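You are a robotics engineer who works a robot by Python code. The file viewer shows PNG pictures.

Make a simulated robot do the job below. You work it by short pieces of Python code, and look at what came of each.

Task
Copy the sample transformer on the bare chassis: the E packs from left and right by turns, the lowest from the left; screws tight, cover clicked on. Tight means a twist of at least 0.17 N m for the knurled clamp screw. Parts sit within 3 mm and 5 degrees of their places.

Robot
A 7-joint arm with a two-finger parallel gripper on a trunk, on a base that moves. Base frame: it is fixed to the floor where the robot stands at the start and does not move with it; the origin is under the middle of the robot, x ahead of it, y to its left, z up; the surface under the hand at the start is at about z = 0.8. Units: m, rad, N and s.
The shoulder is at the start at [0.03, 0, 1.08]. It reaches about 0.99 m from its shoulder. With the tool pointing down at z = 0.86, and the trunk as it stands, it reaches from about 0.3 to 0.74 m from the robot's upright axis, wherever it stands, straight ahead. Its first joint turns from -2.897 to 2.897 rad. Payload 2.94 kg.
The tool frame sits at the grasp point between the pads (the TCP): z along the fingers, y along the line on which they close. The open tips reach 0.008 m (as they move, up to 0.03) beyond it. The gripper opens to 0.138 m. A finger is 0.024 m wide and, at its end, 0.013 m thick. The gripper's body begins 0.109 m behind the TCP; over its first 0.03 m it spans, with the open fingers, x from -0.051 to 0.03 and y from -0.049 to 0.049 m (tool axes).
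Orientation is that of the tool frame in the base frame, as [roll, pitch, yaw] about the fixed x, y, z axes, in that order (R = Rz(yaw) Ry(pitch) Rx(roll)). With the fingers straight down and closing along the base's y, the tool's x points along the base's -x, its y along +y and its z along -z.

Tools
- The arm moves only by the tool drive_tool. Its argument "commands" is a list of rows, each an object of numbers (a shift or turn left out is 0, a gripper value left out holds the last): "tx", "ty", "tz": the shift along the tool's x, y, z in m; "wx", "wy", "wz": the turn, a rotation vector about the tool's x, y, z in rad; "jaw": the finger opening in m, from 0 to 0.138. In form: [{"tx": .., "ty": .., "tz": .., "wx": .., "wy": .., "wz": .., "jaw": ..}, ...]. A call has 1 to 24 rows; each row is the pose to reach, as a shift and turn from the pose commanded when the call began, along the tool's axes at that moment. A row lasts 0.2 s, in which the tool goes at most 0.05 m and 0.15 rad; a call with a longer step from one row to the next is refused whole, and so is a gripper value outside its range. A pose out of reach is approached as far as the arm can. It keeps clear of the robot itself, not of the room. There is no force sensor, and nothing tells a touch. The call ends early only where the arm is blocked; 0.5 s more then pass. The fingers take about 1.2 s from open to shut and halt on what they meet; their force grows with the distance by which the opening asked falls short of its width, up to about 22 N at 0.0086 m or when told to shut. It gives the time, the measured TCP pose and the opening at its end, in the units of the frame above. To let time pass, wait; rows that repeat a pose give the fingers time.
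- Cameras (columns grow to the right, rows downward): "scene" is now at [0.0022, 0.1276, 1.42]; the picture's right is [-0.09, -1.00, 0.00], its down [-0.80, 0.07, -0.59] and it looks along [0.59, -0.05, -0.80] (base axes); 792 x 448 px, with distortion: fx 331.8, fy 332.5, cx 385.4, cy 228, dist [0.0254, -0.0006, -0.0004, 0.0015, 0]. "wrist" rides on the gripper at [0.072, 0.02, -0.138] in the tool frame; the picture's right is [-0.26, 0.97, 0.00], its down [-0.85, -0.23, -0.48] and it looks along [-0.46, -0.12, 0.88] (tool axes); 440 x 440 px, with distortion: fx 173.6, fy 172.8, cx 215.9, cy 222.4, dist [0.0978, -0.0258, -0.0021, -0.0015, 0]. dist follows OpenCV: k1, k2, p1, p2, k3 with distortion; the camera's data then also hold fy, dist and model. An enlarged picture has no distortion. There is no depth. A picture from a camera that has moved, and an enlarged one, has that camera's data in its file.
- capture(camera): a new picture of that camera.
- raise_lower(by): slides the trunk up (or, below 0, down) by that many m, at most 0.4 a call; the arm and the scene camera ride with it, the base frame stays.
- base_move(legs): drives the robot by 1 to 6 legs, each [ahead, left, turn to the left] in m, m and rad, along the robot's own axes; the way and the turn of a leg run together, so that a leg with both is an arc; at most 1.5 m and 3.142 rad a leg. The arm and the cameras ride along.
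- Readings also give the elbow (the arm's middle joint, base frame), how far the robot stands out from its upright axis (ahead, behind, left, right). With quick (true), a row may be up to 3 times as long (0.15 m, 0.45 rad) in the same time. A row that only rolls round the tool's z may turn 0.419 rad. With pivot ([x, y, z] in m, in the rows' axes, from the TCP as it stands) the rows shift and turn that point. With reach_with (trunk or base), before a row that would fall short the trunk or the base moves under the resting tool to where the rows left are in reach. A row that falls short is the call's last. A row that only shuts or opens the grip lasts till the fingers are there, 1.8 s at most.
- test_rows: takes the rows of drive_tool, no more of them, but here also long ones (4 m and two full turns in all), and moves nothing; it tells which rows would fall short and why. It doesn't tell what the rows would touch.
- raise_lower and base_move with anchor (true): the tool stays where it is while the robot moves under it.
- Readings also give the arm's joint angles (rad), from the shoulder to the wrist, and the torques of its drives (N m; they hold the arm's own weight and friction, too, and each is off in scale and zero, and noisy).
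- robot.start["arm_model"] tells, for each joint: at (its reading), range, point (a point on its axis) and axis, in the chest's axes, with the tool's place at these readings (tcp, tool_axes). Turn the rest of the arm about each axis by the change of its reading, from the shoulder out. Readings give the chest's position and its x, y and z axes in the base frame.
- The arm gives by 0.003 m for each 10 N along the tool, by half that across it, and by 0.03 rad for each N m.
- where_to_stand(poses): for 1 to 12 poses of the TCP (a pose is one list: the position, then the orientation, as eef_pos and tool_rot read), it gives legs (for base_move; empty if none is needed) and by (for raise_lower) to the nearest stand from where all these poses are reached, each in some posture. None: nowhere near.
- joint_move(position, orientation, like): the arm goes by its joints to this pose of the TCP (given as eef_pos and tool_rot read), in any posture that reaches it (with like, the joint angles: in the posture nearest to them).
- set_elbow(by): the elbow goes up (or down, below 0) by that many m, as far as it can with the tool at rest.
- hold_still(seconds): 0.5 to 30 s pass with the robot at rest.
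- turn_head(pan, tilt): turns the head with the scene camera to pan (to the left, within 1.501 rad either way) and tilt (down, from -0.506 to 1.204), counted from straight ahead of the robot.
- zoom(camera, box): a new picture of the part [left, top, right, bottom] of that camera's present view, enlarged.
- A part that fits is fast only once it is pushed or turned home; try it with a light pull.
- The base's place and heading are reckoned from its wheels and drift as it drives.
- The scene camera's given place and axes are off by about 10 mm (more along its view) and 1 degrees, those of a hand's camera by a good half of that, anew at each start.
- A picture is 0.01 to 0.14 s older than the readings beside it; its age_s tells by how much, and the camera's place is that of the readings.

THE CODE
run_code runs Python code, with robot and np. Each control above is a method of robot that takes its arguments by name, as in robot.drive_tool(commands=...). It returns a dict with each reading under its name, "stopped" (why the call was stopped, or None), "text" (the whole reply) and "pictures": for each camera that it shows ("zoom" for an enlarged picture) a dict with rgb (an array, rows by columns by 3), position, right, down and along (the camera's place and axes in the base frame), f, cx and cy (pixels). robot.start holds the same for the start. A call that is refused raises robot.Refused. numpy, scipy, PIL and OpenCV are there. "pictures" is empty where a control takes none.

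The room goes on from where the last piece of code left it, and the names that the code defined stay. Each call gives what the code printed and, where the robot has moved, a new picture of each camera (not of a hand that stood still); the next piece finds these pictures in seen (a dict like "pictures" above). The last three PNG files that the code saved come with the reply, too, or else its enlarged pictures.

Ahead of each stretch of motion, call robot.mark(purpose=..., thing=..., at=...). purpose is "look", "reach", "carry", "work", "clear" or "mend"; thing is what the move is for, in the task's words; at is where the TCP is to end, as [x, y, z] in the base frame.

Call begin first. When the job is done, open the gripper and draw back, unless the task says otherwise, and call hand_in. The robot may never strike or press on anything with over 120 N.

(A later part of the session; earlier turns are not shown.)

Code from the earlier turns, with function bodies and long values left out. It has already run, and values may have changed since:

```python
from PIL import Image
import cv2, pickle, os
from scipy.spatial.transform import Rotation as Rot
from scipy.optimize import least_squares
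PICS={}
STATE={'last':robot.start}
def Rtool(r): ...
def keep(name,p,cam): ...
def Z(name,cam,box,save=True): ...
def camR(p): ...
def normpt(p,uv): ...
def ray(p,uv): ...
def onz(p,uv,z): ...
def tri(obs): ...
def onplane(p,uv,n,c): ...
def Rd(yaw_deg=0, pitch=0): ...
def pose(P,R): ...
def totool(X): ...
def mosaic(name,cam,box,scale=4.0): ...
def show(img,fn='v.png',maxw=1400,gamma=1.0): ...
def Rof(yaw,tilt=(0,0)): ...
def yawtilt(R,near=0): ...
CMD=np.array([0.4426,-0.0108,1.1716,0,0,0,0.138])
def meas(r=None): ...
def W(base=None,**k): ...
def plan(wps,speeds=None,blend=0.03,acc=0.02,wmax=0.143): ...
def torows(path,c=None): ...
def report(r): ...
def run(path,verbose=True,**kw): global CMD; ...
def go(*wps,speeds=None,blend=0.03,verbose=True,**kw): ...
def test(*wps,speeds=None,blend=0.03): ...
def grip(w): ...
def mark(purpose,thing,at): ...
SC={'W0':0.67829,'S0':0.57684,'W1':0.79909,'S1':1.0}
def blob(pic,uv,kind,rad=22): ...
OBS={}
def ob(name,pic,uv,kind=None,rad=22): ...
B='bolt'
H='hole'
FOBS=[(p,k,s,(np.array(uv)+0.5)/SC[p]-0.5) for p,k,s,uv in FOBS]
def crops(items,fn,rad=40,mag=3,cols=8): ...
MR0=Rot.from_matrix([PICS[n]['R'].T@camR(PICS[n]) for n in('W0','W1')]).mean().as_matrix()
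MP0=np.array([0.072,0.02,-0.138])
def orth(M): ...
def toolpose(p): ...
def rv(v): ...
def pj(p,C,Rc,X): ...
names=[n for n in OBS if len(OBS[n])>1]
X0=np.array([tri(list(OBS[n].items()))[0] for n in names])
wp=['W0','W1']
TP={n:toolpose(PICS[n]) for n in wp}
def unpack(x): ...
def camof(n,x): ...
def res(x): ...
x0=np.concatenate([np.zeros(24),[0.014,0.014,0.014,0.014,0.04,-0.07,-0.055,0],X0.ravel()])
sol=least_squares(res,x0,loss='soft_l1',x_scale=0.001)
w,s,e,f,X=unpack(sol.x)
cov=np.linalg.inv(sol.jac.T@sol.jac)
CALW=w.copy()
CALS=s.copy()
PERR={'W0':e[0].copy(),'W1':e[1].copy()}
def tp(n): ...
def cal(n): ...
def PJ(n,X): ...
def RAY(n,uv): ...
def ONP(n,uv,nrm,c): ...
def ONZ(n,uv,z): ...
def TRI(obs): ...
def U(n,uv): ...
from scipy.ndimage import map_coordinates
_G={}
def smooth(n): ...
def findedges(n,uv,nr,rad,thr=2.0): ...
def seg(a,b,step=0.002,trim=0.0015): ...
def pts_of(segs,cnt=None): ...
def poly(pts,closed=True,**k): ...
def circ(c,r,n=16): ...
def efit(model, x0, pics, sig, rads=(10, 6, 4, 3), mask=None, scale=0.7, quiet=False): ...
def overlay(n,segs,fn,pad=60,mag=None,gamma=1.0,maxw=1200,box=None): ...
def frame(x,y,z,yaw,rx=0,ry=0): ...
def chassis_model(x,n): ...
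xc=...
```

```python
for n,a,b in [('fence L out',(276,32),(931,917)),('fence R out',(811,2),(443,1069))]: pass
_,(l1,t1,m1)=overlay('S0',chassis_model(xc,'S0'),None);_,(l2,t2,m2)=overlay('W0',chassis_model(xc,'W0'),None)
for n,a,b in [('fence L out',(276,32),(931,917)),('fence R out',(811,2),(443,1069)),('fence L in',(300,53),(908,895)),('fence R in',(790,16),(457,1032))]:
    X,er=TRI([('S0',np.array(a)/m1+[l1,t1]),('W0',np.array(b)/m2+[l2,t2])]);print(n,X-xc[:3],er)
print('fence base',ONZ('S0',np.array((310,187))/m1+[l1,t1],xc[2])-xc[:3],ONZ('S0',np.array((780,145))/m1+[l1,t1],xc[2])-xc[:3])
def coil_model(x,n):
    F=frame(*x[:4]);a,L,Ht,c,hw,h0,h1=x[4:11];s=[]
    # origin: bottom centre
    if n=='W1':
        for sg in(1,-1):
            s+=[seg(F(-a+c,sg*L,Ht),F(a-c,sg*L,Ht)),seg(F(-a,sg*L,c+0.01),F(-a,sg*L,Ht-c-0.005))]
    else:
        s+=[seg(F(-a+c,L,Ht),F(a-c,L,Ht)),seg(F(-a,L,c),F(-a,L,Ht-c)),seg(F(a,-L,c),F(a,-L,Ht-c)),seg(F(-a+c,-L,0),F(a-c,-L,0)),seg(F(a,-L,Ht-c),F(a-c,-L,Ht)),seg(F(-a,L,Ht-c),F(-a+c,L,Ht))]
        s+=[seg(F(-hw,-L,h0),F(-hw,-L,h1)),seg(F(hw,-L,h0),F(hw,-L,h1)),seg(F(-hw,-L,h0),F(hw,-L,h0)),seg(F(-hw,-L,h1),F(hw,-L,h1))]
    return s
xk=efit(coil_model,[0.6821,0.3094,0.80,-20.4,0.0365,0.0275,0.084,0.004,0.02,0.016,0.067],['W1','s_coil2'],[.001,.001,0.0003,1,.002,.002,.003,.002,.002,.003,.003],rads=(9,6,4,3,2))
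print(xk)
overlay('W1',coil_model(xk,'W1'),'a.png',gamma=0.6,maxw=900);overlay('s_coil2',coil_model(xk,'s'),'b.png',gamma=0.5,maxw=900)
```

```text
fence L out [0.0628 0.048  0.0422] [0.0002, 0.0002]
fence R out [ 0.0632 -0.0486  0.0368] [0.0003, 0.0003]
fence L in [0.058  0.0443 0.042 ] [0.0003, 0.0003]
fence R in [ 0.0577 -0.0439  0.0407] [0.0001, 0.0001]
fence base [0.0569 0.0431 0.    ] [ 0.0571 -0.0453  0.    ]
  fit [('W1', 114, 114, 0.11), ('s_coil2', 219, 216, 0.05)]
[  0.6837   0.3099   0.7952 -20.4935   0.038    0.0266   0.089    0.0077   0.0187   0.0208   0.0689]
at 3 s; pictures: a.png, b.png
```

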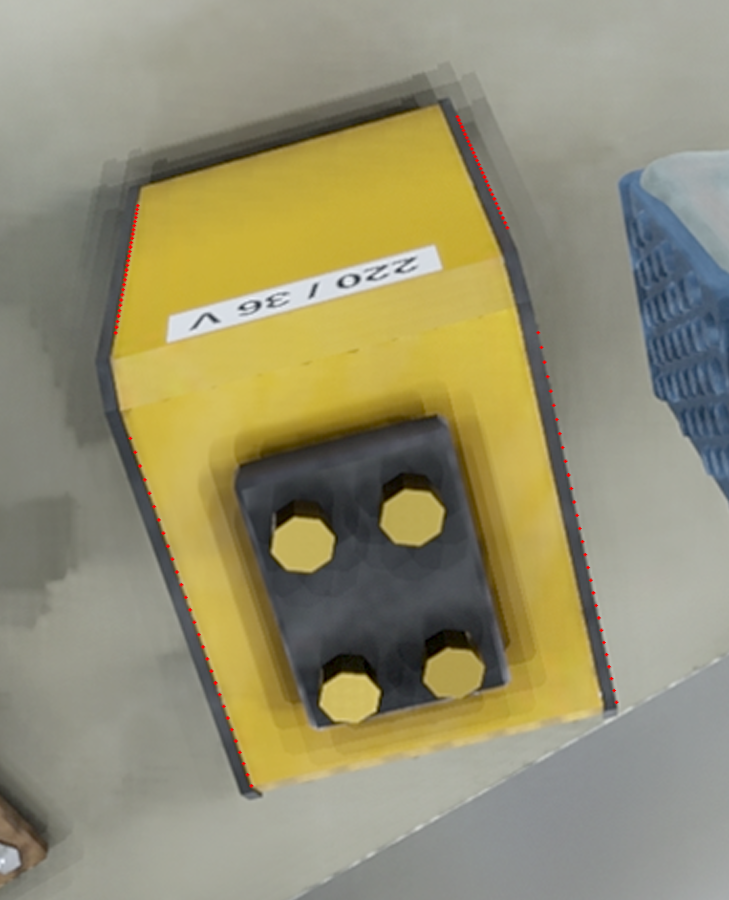

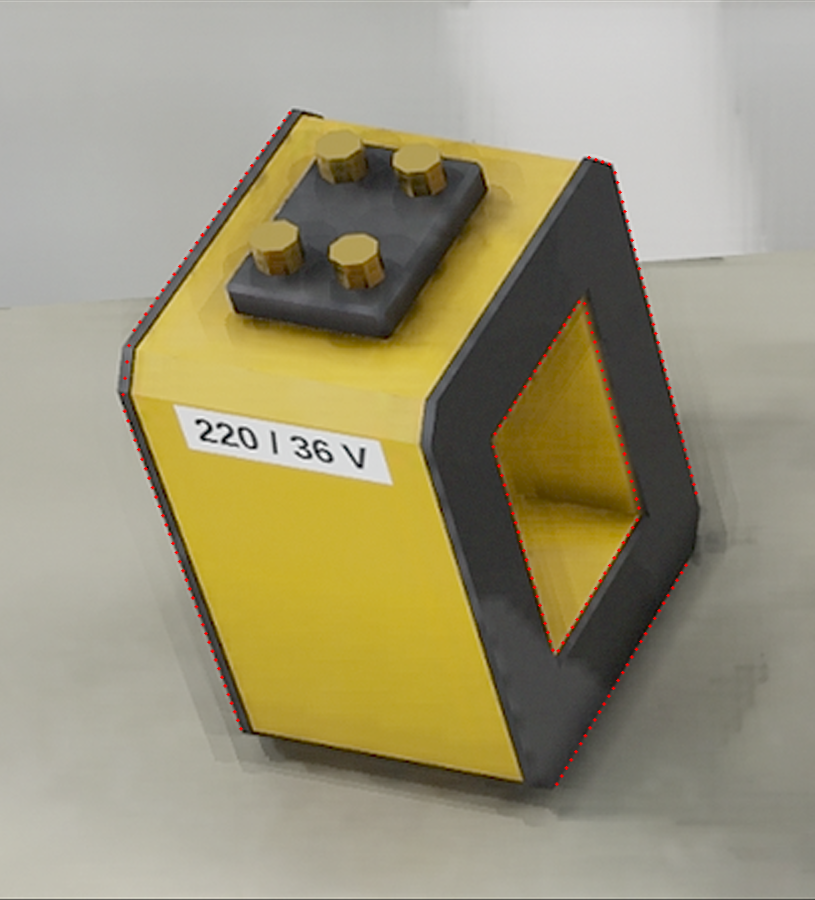

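```python
xk=efit(coil_model,[0.6821,0.3094,0.80,-20.5,0.036,0.028,0.083,0.006,0.02,0.016,0.067],['W1','s_coil2'],[.001,.001,0,1,.002,.002,.003,.002,.002,.003,.003],rads=(4,3,3,2))
print(xk)
overlay('W1',coil_model(xk,'W1'),'a.png',gamma=0.6,maxw=700);overlay('s_coil2',coil_model(xk,'s'),'b.png',gamma=0.5,maxw=700)
# E model: origin on top face, middle of the back edge; legs run to -y
def E_model(x,n,dims=None,holes=True):
    F=frame(*x[:6]);Lx,Wy,sp,cl,ol=x[6:11] if len(x)>6 else EDIM;c=0.003
    s=[seg(F(-Lx,0,0),F(Lx,0,0))]
    for g in(1,-1):
        s+=[seg(F(g*Lx,0,0),F(g*Lx,-Wy+c,0)),seg(F(g*(Lx-c/2),-Wy,0),F(g*(ol+c/2),-Wy,0)),seg(F(g*ol,-Wy+c,0),F(g*ol,-sp,0)),seg(F(g*ol,-sp,0),F(g*cl,-sp,0)),seg(F(g*cl,-sp,0),F(g*cl,-Wy+c,0))]
    s+=[seg(F(-cl+c/2,-Wy,0),F(cl-c/2,-Wy,0))]
    return s
xe=efit(E_model,[0.4357,0.3465,0.823,0.3,0,0,0.057,0.076,0.019,0.019,0.038],['W0','S0','W1'],[.002,.002,.002,1,0,0]+[.001]*5,rads=(5,4,3,2,2));print(xe)
overlay('W1',E_model(xe,'W1'),'c.png',gamma=0.8,maxw=1000)
```

```text
fit [('W1', 116, 116, 0.12), ('s_coil2', 203, 192, 0.09)]
[  0.6818   0.3095   0.8    -20.4801   0.0365   0.0276   0.0843   0.0049   0.0199   0.016    0.067 ]
  fit [('W0', 279, 266, 0.25), ('S0', 279, 278, 0.17), ('W1', 145, 117, 0.14)]
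[0.4358 0.3463 0.8229 0.1041 0.     0.     0.0572 0.0764 0.0193 0.0191 0.038 ]
at 3 s; pictures: a.png, b.png, c.png
```

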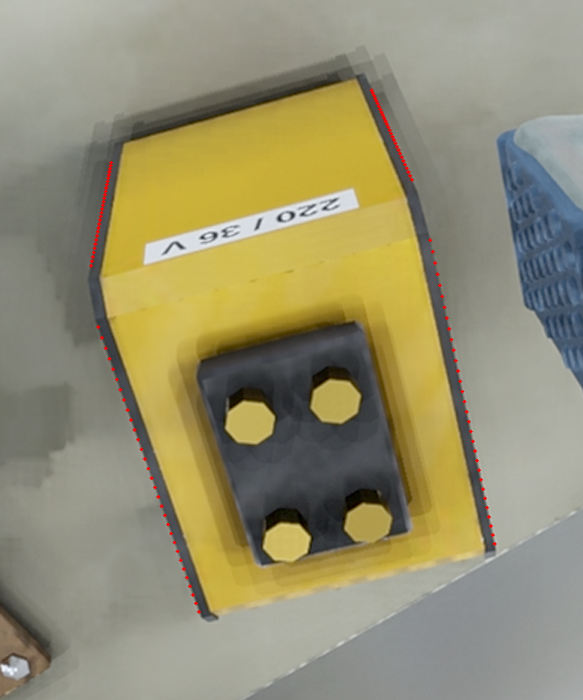

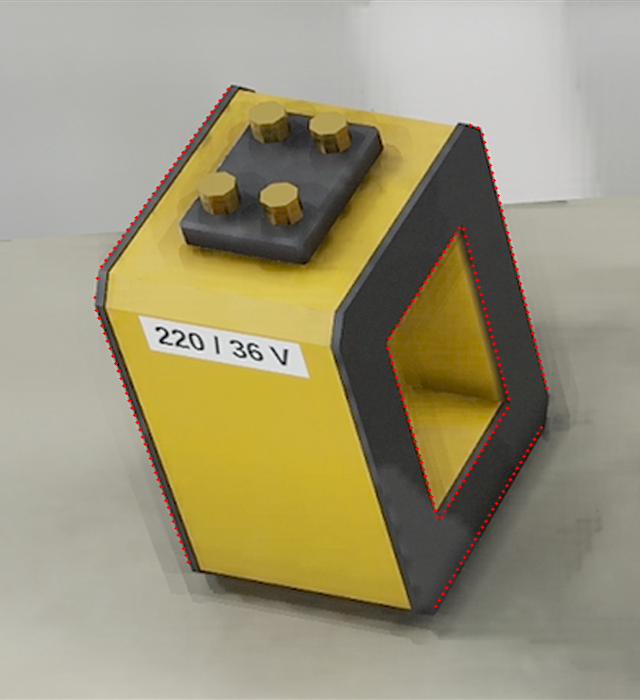

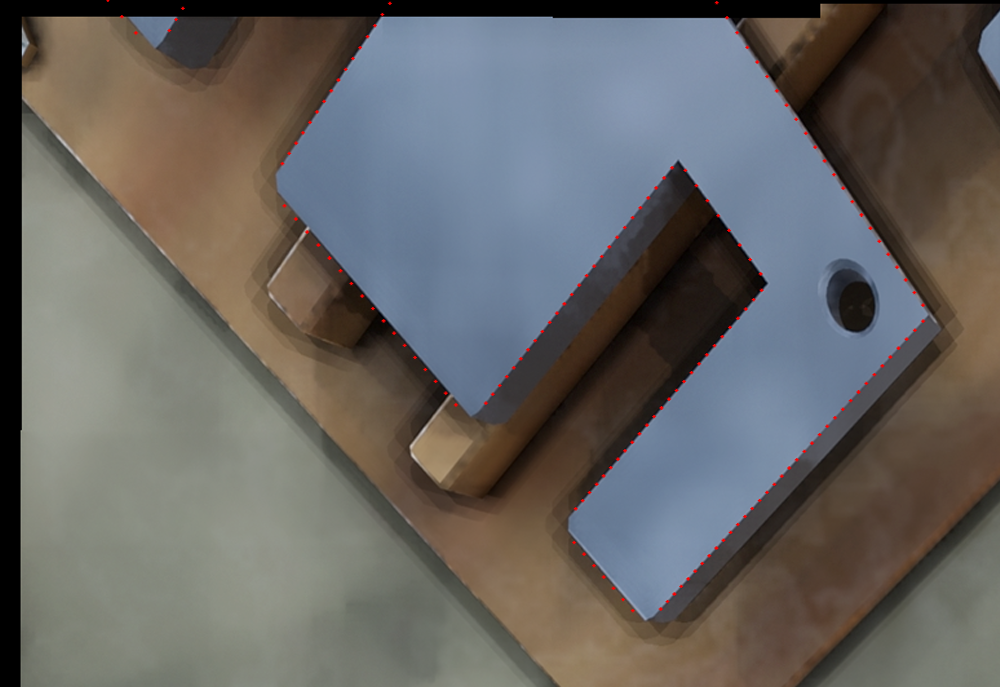

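```python
T,R=tp('W1');y_,t_=yawtilt(R);print(T-CMD[:3],y_-CMD[3],t_)
T,R=tp('W0');y_,t_=yawtilt(R);print(T-[0.4426,-0.0108,1.1716],y_,t_)
BIAS=np.array([-0.0008,0.0008,0,0.08,0,0,0])
ya=np.radians(-20.5)
gp=W(x=0.6796,y=0.3103,z=0.8893,yaw=-20.5,tx=10*np.sin(ya),ty=-10*np.cos(ya),jaw=0.075)-BIAS
test(W(gp,dx=-0.008,dy=0.003,dz=0.03),gp)
```

```text
[-0.0011  0.0018 -0.0004] 0.12078306045500398 [-0.1057  0.143 ]
[ 0.0001 -0.0001  0.0008] 0.008125756775389108 [-0.0822  0.0189]
4 rows: every row is in reach
at 3 s; pictures: scene, wrist
```

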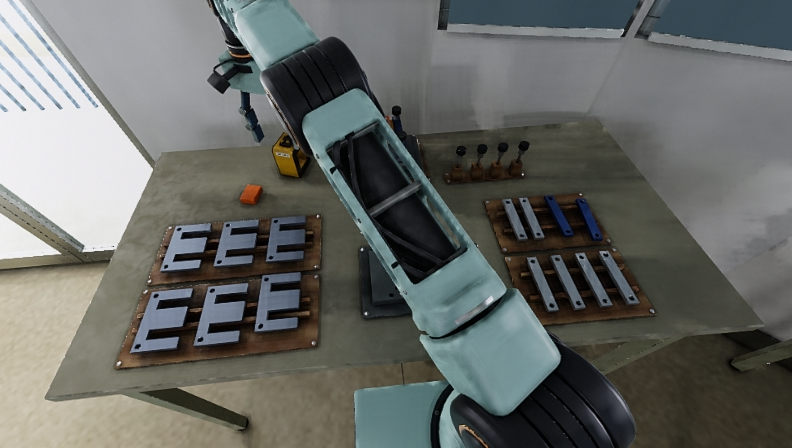

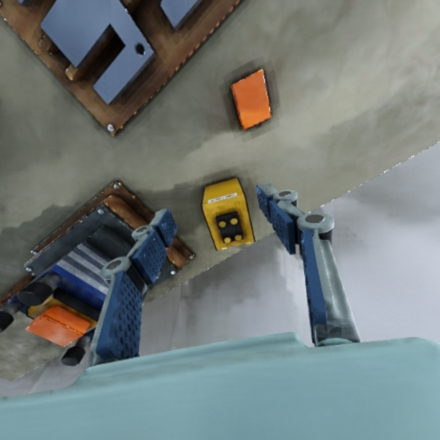

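```python
mark('reach','coil',gp)
go(W(gp,dx=-0.008,dy=0.003,dz=0.03),gp,speeds=[0.03,0.02])
grip(0.04)
q=mosaic('W2','wrist',[130,150,320,310],4);show('W2','a.png')
```

```text
t 4.5 meas [  0.6807   0.3099   0.8886 -20.6061  -3.5401  -9.3198   0.0757] err mm/deg [ 0.3   0.4  -0.7  -0.03 -0.04  0.05  0.7 ] stopped None
  q [-0.579, 1.145, -0.267, 0.663, 0.12, 1.236, 0.806] tau [-0.84, -25.76, -1.54, -8.79, -0.13, -0.22, 0.01] chest [-0.0008, 0.0008, 1.0801]
t 5.2 meas [  0.6806   0.3097   0.8887 -20.6061  -3.5401  -9.3198   0.0549] err mm/deg [ 0.2   0.2  -0.6  -0.03 -0.04  0.05 14.9 ] stopped None
  q [-0.579, 1.143, -0.267, 0.665, 0.12, 1.234, 0.806] tau [-0.54, -25.09, -1.38, -9.53, -0.05, -0.03, 0.03] chest [-0.0009, 0.0008, 1.0801]
at 5 s; pictures: scene, wrist, a.png
```

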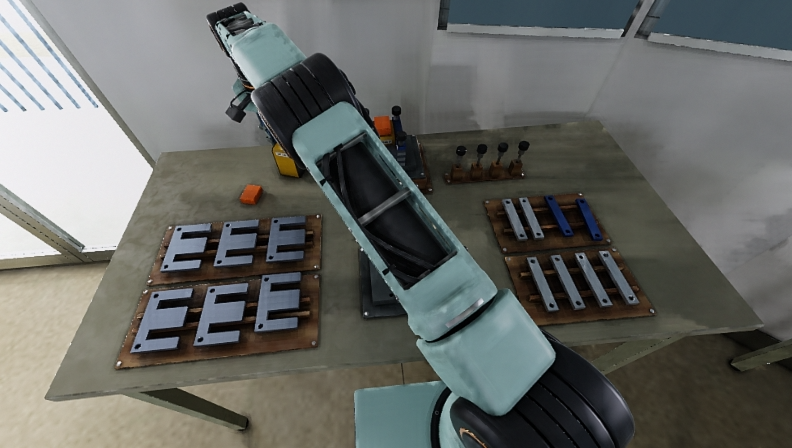

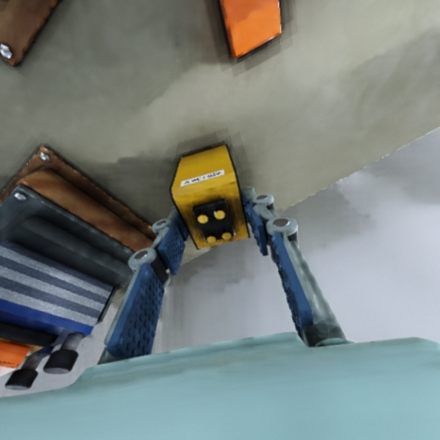

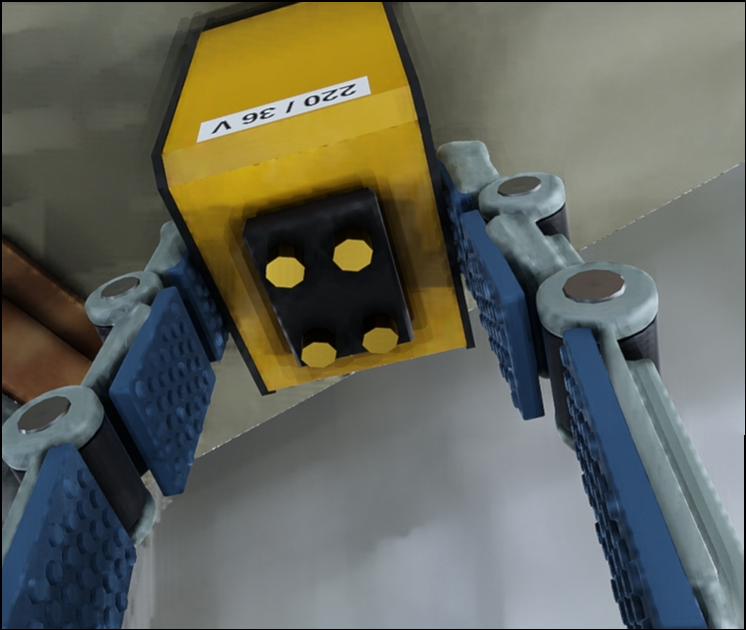

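```python
q=mosaic('W2','wrist',[0,30,330,310],4)
mark('carry','coil',[0.3235,0.058,0.90])
p1=W(dx=-0.002,dz=0.012);p2=W(x=0.63,y=0.30,z=0.95);p3=W(x=0.47,y=0.2,z=0.975,yaw=-10,tx=-1.75,ty=-9.85);p4=W(x=0.3733,y=0.013,z=0.972,yaw=0,tx=0,ty=-10)
test(p1,p2,p3,p4,blend=[0.006,0.05,0.08])
r0=go(p1,p2,p3,p4,speeds=[0.02,0.04,0.047,0.047],blend=[0.006,0.05,0.08])
m0=meas(r0)
r=robot.base_move(legs=[[-0.05,0.045,0]]);STATE['last']=r
print(r['text']);print(meas(r)-m0, np.array(r['chest position'])-r0['chest position'])
```

```text
13 rows: every row is in reach
t 8.7 meas [ 0.3732  0.0127  0.971  -0.1515 -0.06   -9.9693  0.0549] err mm/deg [-0.1  -0.3  -1.   -0.15 -0.06  0.03 14.9 ] stopped None
  q [-0.852, -0.105, -0.771, 2.353, -0.136, 0.695, 0.175] tau [-0.9, -6.15, 1.27, -11.75, 0.09, -0.67, 0.09] chest [-0.0005, 0.0007, 1.0798]
time: 10.0
eef_pos: [0.3251, 0.0571, 0.9719]
tool_rot: [-3.141, 0.172, 3.137]
gripper_width: 0.0549
joint angles: [-0.853, -0.101, -0.773, 2.349, -0.133, 0.696, 0.175]
joint torques: [-0.61, -6.89, 1.16, -11.2, -0.07, -0.79, 0.07]
elbow: [-0.0072, 0.02, 1.4399]
trunk travel left (down, up): [-0.3, 0.154]
robot x, y, heading: [-0.0502, 0.0448, -0.001]
stands out: [0.403, 0.283, 0.283, 0.283]
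chest position: [-0.0476, 0.0444, 1.0791]
chest axes: [[1.0, -0.0004, -0.0006], [0.0004, 1.0, -0.0001], [0.0006, 0.0001, 1.0]]
head pan, tilt: [-0.089, 0.935]
[-0.0481  0.0444  0.0009 -0.1146 -0.0194  0.1147  0.    ] [-0.0471  0.0437 -0.0007]
at 10 s; pictures: scene, wrist, 140_zoom.png, 141_zoom.png, 142_zoom.png
```

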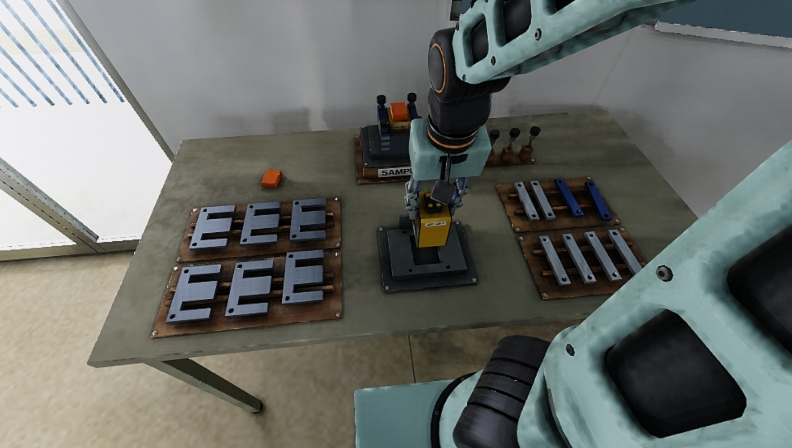

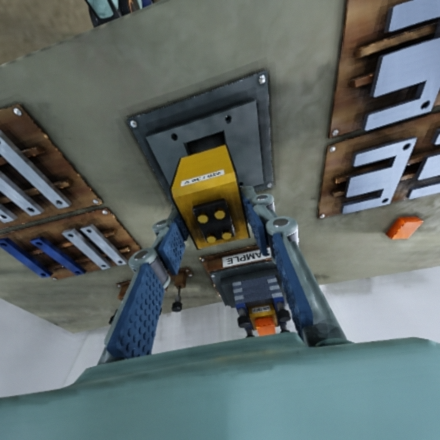

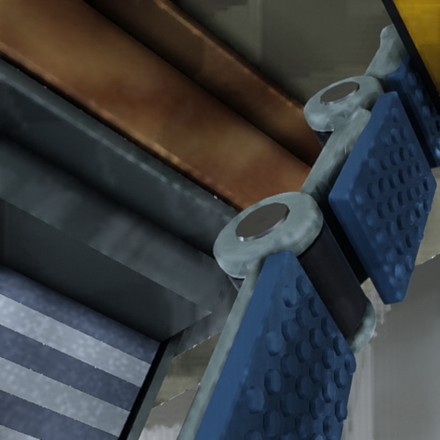

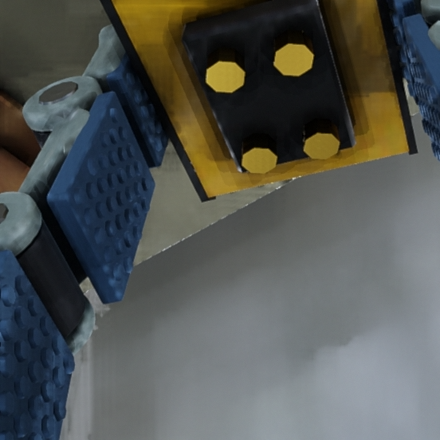

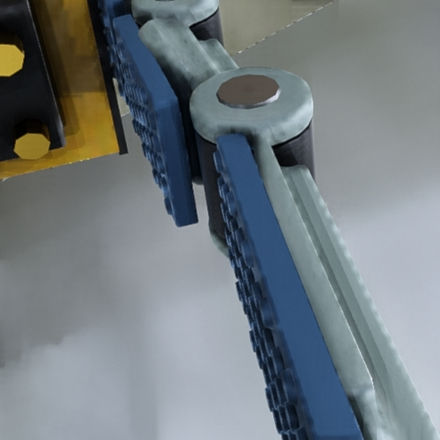

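```python
CMD[:3]+=[-0.0475,0.0440,-0.0003];CMD[3]+=0.0
q=mosaic('W3','wrist',[0,30,440,320],4.5);q=mosaic('S3','scene',[150,90,650,340],5)
SC['W3']=show('W3','a.png');SC['S3']=show('S3','b.png');print(SC)
```

```text
{'W0': 0.67829, 'S0': 0.57684, 'W1': 0.79909, 'S1': 1.0, 'W3': 0.7534983853606028, 'S3': 0.5656565656565656}
at 10 s; pictures: a.png, b.png
```

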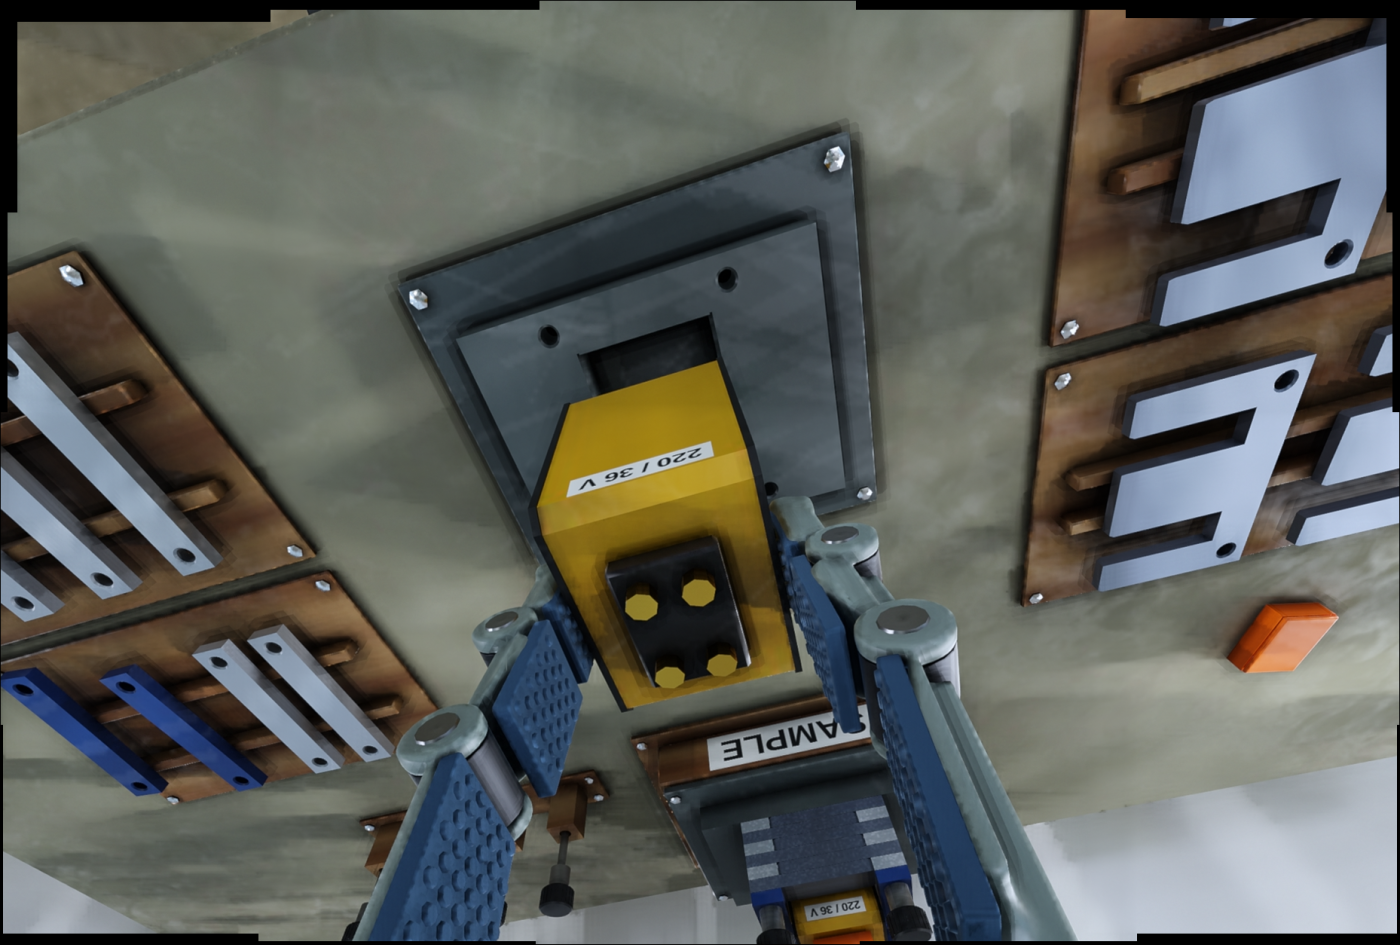

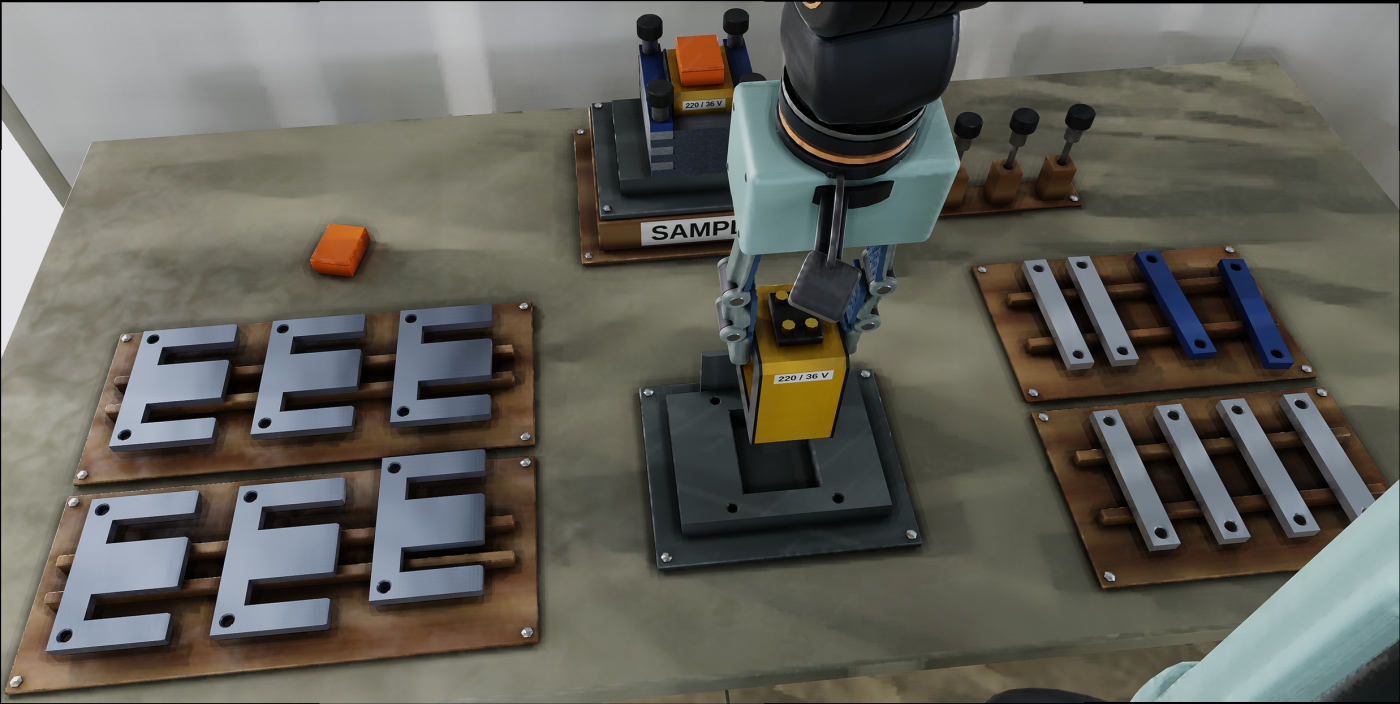

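```python
MAP={n:P.copy() for n,P in zip(names,X)}
for n,k,d in [
('cFL',B,dict(W3=(865,493),S3=(648,392))),('cFR',B,dict(S3=(866,373))),('cNL',B,dict(W3=(834,158),S3=(666,557))),('cNR',B,dict(W3=(418,298),S3=(912,534))),
('hFL',H,dict(S3=(715,400))),('hNL',None,dict(W3=(727,278),S3=(732,508))),('hNR',None,dict(W3=(548.5,335),S3=(838,497.5))),
('eFR',B,dict(W3=(1035,598),S3=(523,306))),('eFR2',B,dict(W3=(1062,381),S3=(525,436))),('eNR',B,dict(W3=(1069,328),S3=(526,462))),
('eNR2',B,dict(S0=(580,980),S3=(527,632))),('eFL',B,dict(S0=(169,650),S3=(126,338))),('eFL2',B,dict(S0=(114,802),S3=(82,474))),('eNL',B,dict(S0=(103,832),S3=(73,502))),('eNL2',B,dict(S0=(29,1035),S3=(15,681))),
('sNL',B,dict(S3=(587,256))),('sNR',B,dict(W3=(642,746))),('sFL',B,dict(S3=(580,132))),('tNL',B,dict(S3=(607,209))),('tNR',B,dict(W3=(675,800))),('tFL',B,dict(S3=(598,105))),
('i1',B,dict(S3=(982,269))),('i2',B,dict(S3=(1229,250))),('i3',B,dict(W3=(322,585),S3=(1035,392))),('i4',B,dict(S3=(1306,369),W3=(172,800))),
('i5',B,dict(W3=(294,551),S3=(1043,416))),('i6',B,dict(S3=(1321,393))),('i8',B,dict(W0=(366,185),W3=(71,275),S3=(1109,577))),
('k1',B,dict(W3=(598,798))),('k2',B,dict(W3=(589,780))),('k3',B,dict(W3=(369,828),S3=(1074,201))),
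('E3f',None,dict(W3=(1226,550),S3=(411,318)))]:
    for pic,uv in d.items(): ob(n,pic,uv,k)
for n,a,b in [('kNL',(698,589),(789,324.5)),('kNR',(641,604),(811,323)),('kFL',(721,663),(782,295))]:
    ob(n,'W3',a,'gold',rad=30);ob(n,'S3',b,'gold')
FOBS+=[(p,k,s,U(p,uv)) for p,k,s,uv in [('W3','j1',1,(901,619)),('W3','j2',1,(839,534)),('W3','j1',-1,(438,727)),('W3','j2',-1,(502,621)),('S3','j1',1,(737,301)),('S3','j2',1,(735,337)),('S3','j1',-1,(885,287)),('S3','j2',-1,(869,323))]]
EPOCH={'W0':0,'W1':0,'W2':0,'S0':0,'S1':0,'s_coil2':0}
PAIR={'S0':'W0','S3':'W3'}
FLAT=[['eFR','eFR2','eNR','eNR2','eFL','eFL2','eNL','eNL2','sNL','sNR','sFL','i1','i2','i3','i4','i5','i6','i7','i8','k1','k2','k3'],['cFL','cFR','cNL','cNR'],['hFL','hFR','hNL','hNR'],['gNL','gNR','gFL','gFR'],['E3f','E3w1','E3w2']]
def BA():
    global CALW,CALS,MAP,FPAR,SHIFT
    names=[n for n in OBS if len(OBS[n])>1];I={n:i for i,n in enumerate(names)}
    pics=sorted({p for n in names for p in OBS[n]}|{f[0] for f in FOBS});gp={p:('S0' if p=='s_coil2' else p) for p in pics};gs=sorted(set(gp.values()))
    X0=np.array([TRI(list(OBS[n].items()))[0] for n in names]);k=len(gs)
    def un(x): return x[:6],x[6:12],x[12:15],x[15:24],x[24:24+6*k].reshape(k,6),x[24+6*k:].reshape(-1,3)
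    def setp(x):
        global CALW,CALS
        w,s,sh,f,e,X=un(x);CALW,CALS=w.copy(),s.copy()
        for p in pics:
            ee=e[gs.index(gp[p])].copy()
            if EPOCH.get(p,1)==0:
                P=PICS[p]['tcp'] if PICS[p]['cam']=='wrist' else np.array(PICS[p]['position'])
                ee[:3]+=np.array([sh[0],sh[1],0])+np.cross([0,0,sh[2]],P);ee[5]+=sh[2]
            PERR[p]=ee
    ob_by={p:([I[n] for n in names if p in OBS[n]],np.array([OBS[n][p] for n in names if p in OBS[n]])) for p in pics}
    def res(x):
        w,s,sh,f,e,X=un(x);setp(x);out=[];cams={p:cal(p) for p in pics};tps={p:tp(p) for p in pics if PICS[p]['cam']=='wrist'}
        for p,(ix,uv) in ob_by.items():
            if ix: out.append(((pj(PICS[p],*cams[p],X[ix])-uv)/0.8).ravel())
        for pic,kk,sg,uv in FOBS:
            jw=PICS[pic]['jaw'];z1=f[5]+np.sqrt(f[6]**2-(jw/2+f[2]-f[7])**2)-f[6]
            Pt=np.array([f[0],sg*(jw/2+f[2]),z1]) if kk=='j1' else np.array([f[1],sg*(jw/2+f[3]),z1+f[4]])
            T,R=tps[PAIR.get(pic,pic)];out.append((pj(PICS[pic],*cams[pic],T+R@Pt)[0]-uv)/(2.5 if pic[0]=='W' else 1.5))
        out+=[w[:3]/0.004,w[3:]/0.007,s[:3]/0.008,s[3:]/0.012,(e/([0.0006]*3+[0.001]*3)).ravel(),sh/[0.003,0.003,0.003]]
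        zo=f[5]+np.sqrt(f[6]**2-(0.069+f[2]-f[7])**2)-f[6]
        out.append([(f[0]-0.0145)/0.001,(f[1]-0.014)/0.001,(zo+f[4]+0.035-0.008)/0.002,(f[5]-zo-0.022)/0.0006,f[8]])
        for g in FLAT:
            z=X[[I[a] for a in g],2];out.append((z-z.mean())/0.0005)
        return np.concatenate(out)
    x0=np.concatenate([CALW,CALS,np.zeros(3),[0.014,0.014,0.015,0.014,0.04,-0.047,0.068,0.034,0],np.zeros(6*k),X0.ravel()])
    so=least_squares(res,x0,loss='soft_l1',x_scale=0.001,max_nfev=40);setp(so.x)
    w,s,sh,f,e,X=un(so.x);MAP={n:P.copy() for n,P in zip(names,X)};FPAR=f;SHIFT=sh
    print('cost',so.cost,len(so.fun),'\nw',w,'\ns',s,'\nshift',sh,'\nf',f);print(gs);print(e*1e3)
    print('sd',np.sqrt(np.diag(np.linalg.inv(so.jac.T@so.jac)))[:15])
    for p,(ix,uv) in ob_by.items():
        if ix:
            d=np.linalg.norm(PJ(p,X[ix])-uv,axis=1);print(p,'rms',np.sqrt((d**2).mean()).round(2),[(names[i],round(a,1)) for i,a in zip(ix,d) if a>2])
BA()
for n,P in MAP.items(): print(n,P,end='; ')
```

```text
cost 618.1733588126847 397 
w [-0.0033 -0.0006  0.0055 -0.0023  0.0016  0.0051] 
s [ 0.0012  0.0073  0.0086  0.0085 -0.0069  0.011 ] 
shift [ 0.0001 -0.0003  0.0001] 
f [ 0.0147  0.0148  0.0146  0.0136  0.04   -0.0473  0.0683  0.0334 -0.    ]
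['S0', 'S1', 'S3', 'W0', 'W1', 'W3']
[[-0.0944 -0.038   0.1462  0.3051 -0.2738 -0.2876]
 [ 0.2666 -0.0932 -0.159  -0.0976  0.139   0.072 ]
 [-0.1082  0.13   -0.0556 -0.0518 -0.0026  0.1584]
 [ 0.3748  1.0242 -0.4517  0.4359 -0.2943 -0.9767]
 [-0.7371 -0.5526  0.1119 -1.1879  0.2028  0.6668]
 [-0.3388  0.1843  0.3663 -0.2409  0.2628  1.4149]]
sd [0.0009 0.0003 0.003  0.0019 0.0017 0.0013 0.0014 0.0021 0.0032 0.0019 0.0019 0.0016 0.0008 0.0008 0.0011]
S0 rms 0.7 [('eFL', np.float64(2.7))]
S1 rms 4.49 [('i4', np.float64(14.1))]
S3 rms 2.86 [('tNL', np.float64(2.7)), ('i4', np.float64(14.7)), ('k3', np.float64(4.6))]
W0 rms 0.5 []
W1 rms 0.38 []
W3 rms 61.8 [('i4', np.float64(283.2))]
s_coil2 rms 0.34 []
cFL [0.399  0.1461 0.8087]; cFR [ 0.3993 -0.0296  0.8089]; cNL [0.2535 0.1461 0.8086]; cNR [ 0.2537 -0.0298  0.809 ]; hFL [0.3736 0.0961 0.8245]; hFR [0.3734 0.0199 0.8243]; hNL [0.2789 0.0963 0.8245]; hNR [0.279  0.0202 0.8249]; eFR [0.5039 0.2449 0.8064]; eFR2 [0.3679 0.2444 0.8067]; eNR [0.3441 0.2446 0.8066]; sNL [0.5575 0.1866 0.8076]; sNR [ 0.5575 -0.03    0.808 ]; sFL [0.7336 0.1864 0.8075]; tNL [0.5726 0.1664 0.8484]; tNR [ 0.5733 -0.01    0.8478]; tFL [0.7189 0.1664 0.8477]; i1 [ 0.5036 -0.1578  0.8078]; i2 [ 0.5041 -0.383   0.8079]; i3 [ 0.3682 -0.1579  0.8075]; i4 [ 0.3677 -0.373   0.8202]; i5 [ 0.3444 -0.1581  0.8075]; i6 [ 0.3448 -0.3831  0.8079]; i7 [ 0.2092 -0.3833  0.8078]; k1 [ 0.6071 -0.0816  0.8073]; k2 [ 0.5836 -0.081   0.8073]; k3 [ 0.584  -0.2705  0.8072]; E3f [0.4832 0.3359 0.8245]; E3w1 [0.4551 0.3262 0.8245]; E3w2 [0.4738 0.326  0.8245]; gNL [0.6721 0.3196 0.8963]; gNR [0.6672 0.3064 0.8963]; gFL [0.6946 0.3113 0.8962]; gFR [0.6898 0.298  0.8962]; eNR2 [0.208  0.2442 0.8077]; eFL [0.5015 0.5786 0.8079]; eFL2 [0.3666 0.5785 0.8077]; eNL [0.3428 0.5785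 0.8078]; eNL2 [0.2076 0.578  0.8077]; i8 [ 0.2089 -0.1581  0.8075]; kNL [0.3159 0.0644 0.977 ]; kNR [0.3202 0.0486 0.9711]; kFL [0.3329 0.0653 0.9846];
at 10 s; pictures: none, as the robot has not moved
```

```python
del OBS['i4']['W3'];
for n in('kNL','kNR','kFL'): del OBS[n]
del OBS['k3']['S3'],OBS['eFL']['S0']
BA()
def chassis_model(x,n,pocket=True):
    F=frame(*x[:4]);px,py,dx,dy,bx,by,bz=x[4:11]
    s=poly([F(px,py,0),F(px,-py,0),F(-px,-py,0),F(-px,py,0)]) if pocket else []
    s+=[seg(F(-dx,dy,0),F(-dx,-dy,0)),seg(F(-dx,dy,0),F(dx,dy,0)),seg(F(-dx,-dy,0),F(dx,-dy,0))]
    return s
cc=np.mean([MAP[k] for k in('hFL','hFR','hNL','hNR')],0);print(cc)
xc=efit(chassis_model,[*cc,0,0.037,0.029,0.057,0.075,0,0,0],['W0','S0','W3','S3'],[.002,.002,.002,1,.002,.002,.002,.002,0,0,0],rads=(4,3,2,2));print(xc)
KD=[0.0365,0.0275,0.084,0.005,0.02,0.016,0.067]
def coil2(x,n):
    F=frame(*x[:6]);a,L,Ht,c,hw,h0,h1=x[6:13];s=[]
    if n[0]=='W':
        for sg in(1,-1):
            s+=[seg(F(-a+c,sg*L,Ht),F(a-c,sg*L,Ht)),seg(F(-a,sg*L,c+0.002),F(-a,sg*L,Ht-c-0.002))]
    else:
        s+=[seg(F(-a,-L,c),F(-a,-L,Ht-c)),seg(F(-a+c,-L,Ht),F(-0.01,-L,Ht))]
        s+=[seg(F(-a,L-0.002,c),F(-a,L-0.002,Ht-c))]
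    s+=[seg(F(-a+0.001,-L+0.003,c),F(-a+0.001,L-0.003,c))]
    for gx in(1,-1):
        for gy in(1,-1):
            if n[0]=='W' or gx<0: s+=circ(F(gx*0.012,gy*0.0071,x[13]),0.0034,8)
    return s
g=np.mean([MAP[k] for k in('gNL','gNR','gFL','gFR')],0);print('terminal top',g)
T2,R2=tp('W2');T3,R3=tp('W3');ztab=np.mean([MAP[k][2] for k in FLAT[0] if k in MAP])-0.005
o=T3+R3@R2.T@(np.array([g[0],g[1],ztab])-T2);print(o,ztab)
xk3=efit(coil2,[*o,0,0,0,*KD,g[2]-ztab],['W3','S3'],[.002,.002,.002,1,1,1]+[0]*8,rads=(8,5,3,2,2));print(xk3)
overlay('W3',coil2(xk3,'W3')+chassis_model(xc,'W3'),'a.png',gamma=0.7);overlay('S3',coil2(xk3,'S3')+chassis_model(xc,'S3'),'b.png',gamma=0.7)
```

```text
Traceback (most recent call last):
  File "code24", line 5, in <module>
    BA()
    ~~^^
  File "code23", line 51, in BA
    so=least_squares(res,x0,loss='soft_l1',x_scale=0.001,max_nfev=40);setp(so.x)
  File "code23", line 48, in res
    z=X[[I[a] for a in g],2];out.append((z-z.mean())/0.0005)
         ~^^^
KeyError: 'eFL'
at 10 s; pictures: none, as the robot has not moved
```

```python
FLAT[0].remove('eFL')
BA()
def chassis_model(x,n,pocket=True):
    F=frame(*x[:4]);px,py,dx,dy,bx,by,bz=x[4:11]
    s=poly([F(px,py,0),F(px,-py,0),F(-px,-py,0),F(-px,py,0)]) if pocket else []
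    s+=[seg(F(-dx,dy,0),F(-dx,-dy,0)),seg(F(-dx,dy,0),F(dx,dy,0)),seg(F(-dx,-dy,0),F(dx,-dy,0))]
    return s
cc=np.mean([MAP[k] for k in('hFL','hFR','hNL','hNR')],0);print(cc)
xc=efit(chassis_model,[*cc,0,0.037,0.029,0.057,0.075,0,0,0],['W0','S0','W3','S3'],[.002,.002,.002,1,.002,.002,.002,.002,0,0,0],rads=(4,3,2,2));print(xc)
KD=[0.0365,0.0275,0.084,0.005,0.02,0.016,0.067]
def coil2(x,n):
    F=frame(*x[:6]);a,L,Ht,c,hw,h0,h1=x[6:13];s=[]
    if n[0]=='W':
        for sg in(1,-1):
            s+=[seg(F(-a+c,sg*L,Ht),F(a-c,sg*L,Ht)),seg(F(-a,sg*L,c+0.002),F(-a,sg*L,Ht-c-0.002))]
    else:
        s+=[seg(F(-a,-L,c),F(-a,-L,Ht-c)),seg(F(-a+c,-L,Ht),F(-0.01,-L,Ht))]
    s+=[seg(F(-a+0.001,-L+0.003,c),F(-a+0.001,L-0.003,c))]
    for gx in(1,-1):
        for gy in(1,-1):
            if n[0]=='W' or gx<0: s+=circ(F(gx*0.012,gy*0.0071,x[13]),0.0034,8)
    return s
g=np.mean([MAP[k] for k in('gNL','gNR','gFL','gFR')],0);print('terminal top',g)
T2,R2=tp('W2');T3,R3=tp('W3');ztab=np.mean([MAP[k][2] for k in FLAT[0] if k in MAP])-0.005
o=T3+R3@R2.T@(np.array([g[0],g[1],ztab])-T2);print(o,ztab)
xk3=efit(coil2,[*o,0,0,0,*KD,g[2]-ztab],['W3','S3'],[.002,.002,.002,1,1,1]+[0]*8,rads=(8,5,3,2,2));print(xk3)
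overlay('W3',coil2(xk3,'W3')+chassis_model(xc,'W3'),'a.png',gamma=0.7);overlay('S3',coil2(xk3,'S3')+chassis_model(xc,'S3'),'b.png',gamma=0.7)
```

```text
cost 30.942125724241105 376 
w [-0.0038 -0.0006  0.0046 -0.0012  0.0017  0.0063] 
s [ 0.0004  0.0055  0.0063  0.0064 -0.0059  0.0137] 
shift [ 0.0007 -0.0005 -0.0003] 
f [ 0.0141  0.0143  0.0147  0.0137  0.0401 -0.0478  0.0694  0.033  -0.    ]
['S0', 'S1', 'S3', 'W0', 'W1', 'W3']
[[-0.2067 -0.2185 -0.0346  0.2936 -0.2237  0.0529]
 [-0.0172 -0.0117  0.0264 -0.0171  0.119   0.003 ]
 [ 0.2222  0.2304 -0.0295 -0.2059  0.0554 -0.0848]
 [ 0.341   0.4318  0.0311  0.3589 -0.1462 -1.4775]
 [-0.0556 -0.158  -0.0615 -0.4146  0.0132  0.5027]
 [-0.2577 -0.2071  0.0682  0.116   0.266   0.4133]]
sd [0.0008 0.0003 0.0033 0.0015 0.0015 0.0012 0.0012 0.0021 0.0032 0.0015 0.0016 0.0014 0.0008 0.0007 0.001 ]
S0 rms 0.44 []
S1 rms 0.14 []
S3 rms 0.61 [('tNL', np.float64(2.6))]
W0 rms 0.32 []
W1 rms 0.37 []
W3 rms 0.45 []
s_coil2 rms 0.27 []
[0.3267 0.0579 0.8241]
  fit [('W0', 287, 286, 0.21), ('S0', 302, 302, 0.15), ('W3', 243, 226, 0.33), ('S3', 262, 221, 0.28)]
[ 0.3269  0.0579  0.8247 -0.0711  0.0372  0.0294  0.0571  0.0751  0.      0.      0.    ]
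terminal top [0.683  0.3085 0.8962]
[0.3281 0.057  0.8852] 0.8012808417533664
  fit [('W3', 143, 126, 0.17), ('S3', 60, 47, 0.82)]
[ 0.3264  0.0574  0.8852 -0.14    0.0449 -0.1782  0.0365  0.0275  0.084   0.005   0.02    0.016   0.067   0.0949]
at 10 s; pictures: a.png, b.png
```

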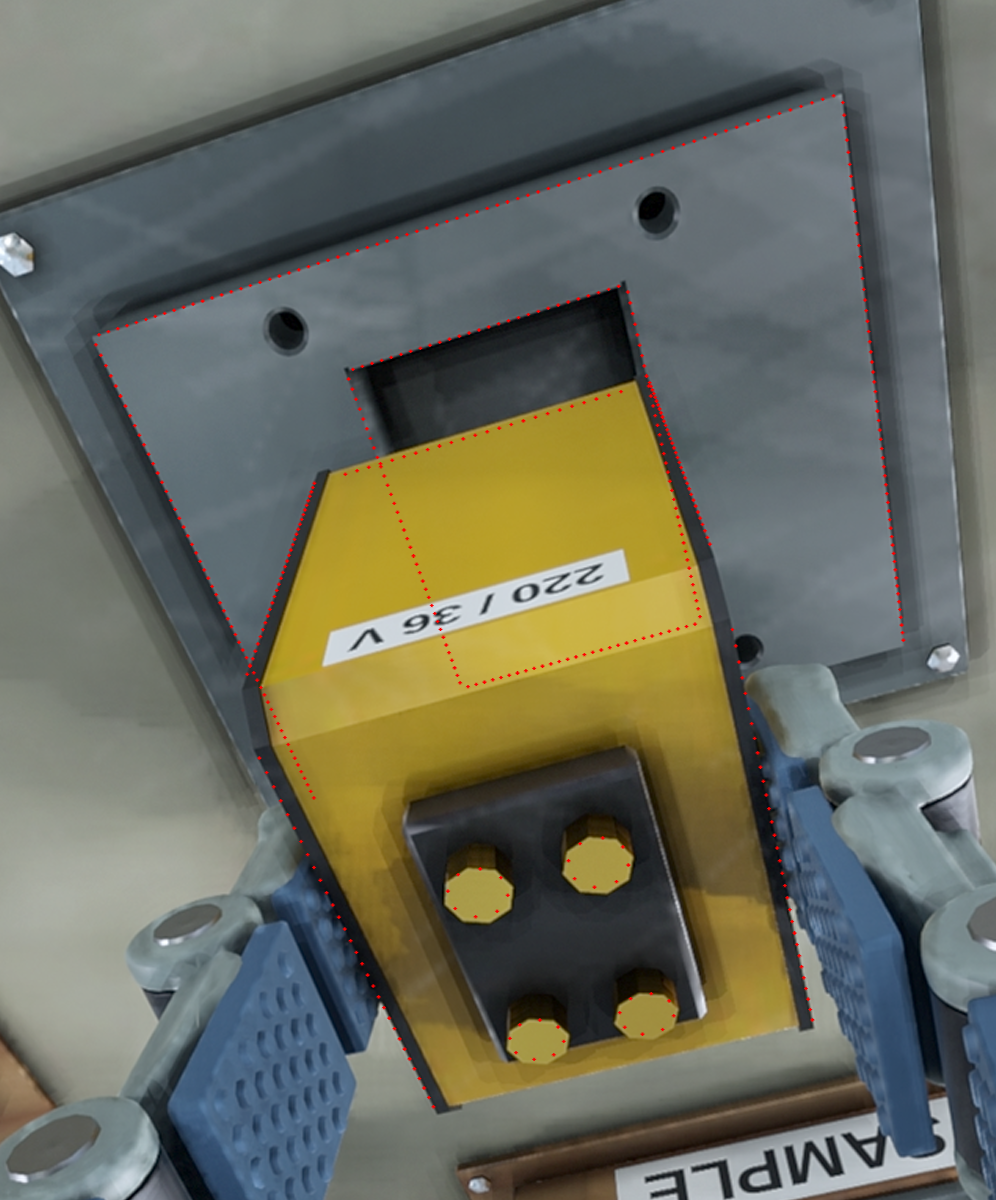

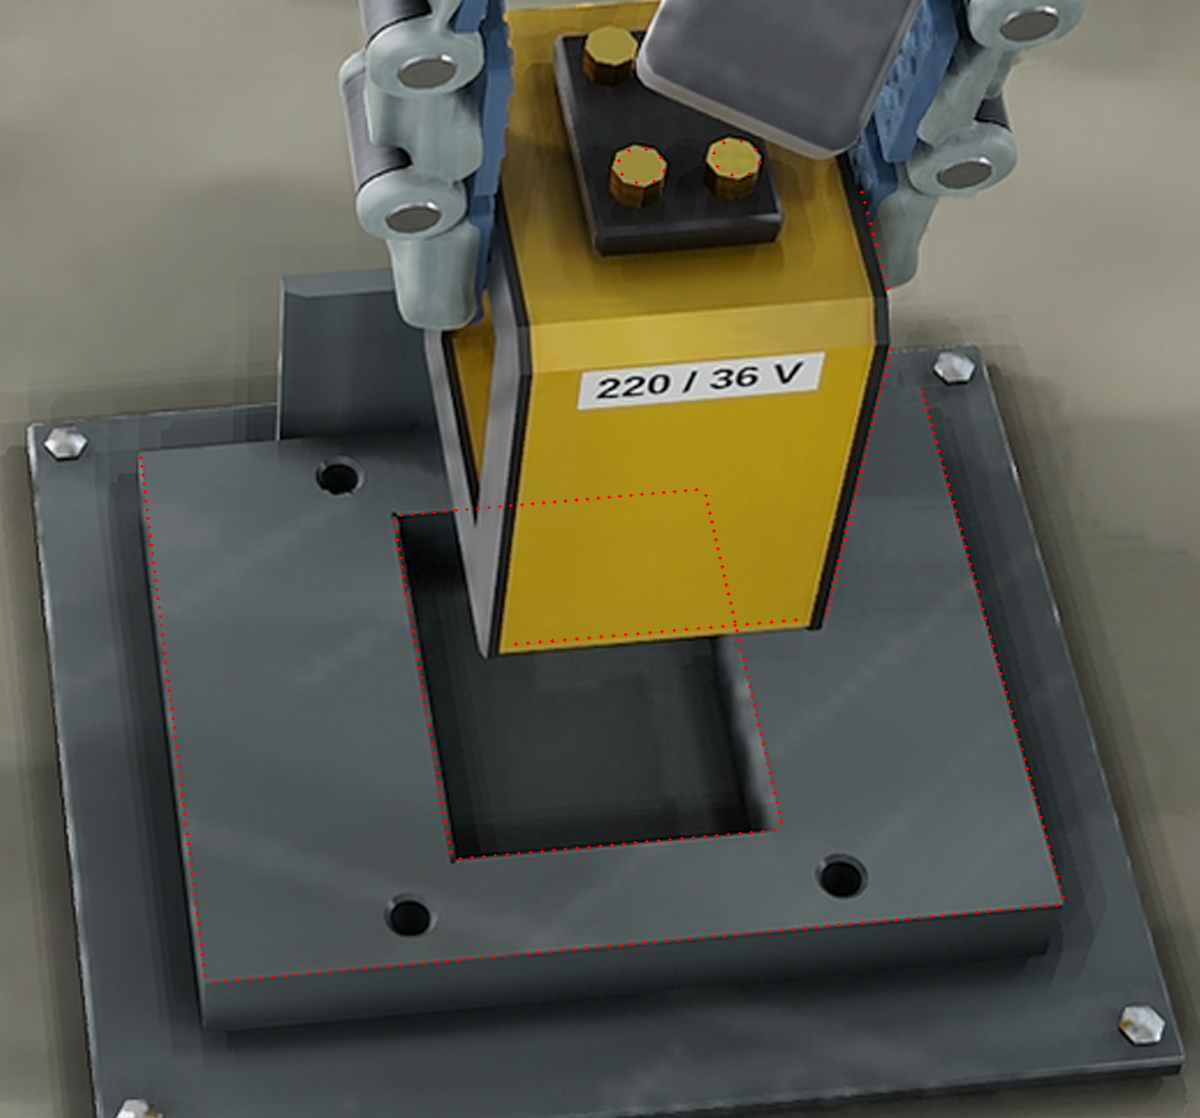

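```python
CH=np.array([0.3269,0.0579,0.8247]);CHYAW=-0.07
tgt=W(dx=0.0,dy=0.0006,dz=-0.0775,dyaw=0.07)
mark('carry','coil',tgt)
go(W(tgt,dz=0.018),speeds=0.025)
q=mosaic('W4','wrist',[100,80,310,280],5);q=mosaic('S4','scene',[372,215,485,295],6)
def chas(x,n):
    F=frame(*x[:6]);dx,dy=0.0571,0.0751
    return [seg(F(-dx,dy,0),F(-dx,-dy,0)),seg(F(-dx,dy,0),F(dx,dy,0)),seg(F(-dx,-dy,0),F(dx,-dy,0))]
xk4=xk3.copy();xk4[:3]+=[0,0.0006,-0.0595]
overlay('W4',coil2(xk4,'W4')+chassis_model(xc,'W4'),'a.png',gamma=0.7);overlay('S4',coil2(xk4,'S4')+chassis_model(xc,'S4'),'b.png',gamma=0.7)
```

```text
t 11.1 meas [ 0.3245  0.0588  0.913  -0.2661 -0.0799 -9.9692  0.0549] err mm/deg [-1.3   1.2   0.8  -0.34 -0.08  0.03 14.9 ] stopped None
  q [-0.819, 0.084, -0.791, 2.424, 0.112, 0.487, -0.058] tau [-0.98, -9.29, -0.6, -10.13, 0.03, -0.59, 0.08] chest [-0.0477, 0.0445, 1.0791]
at 11 s; pictures: scene, wrist, a.png, b.png
```

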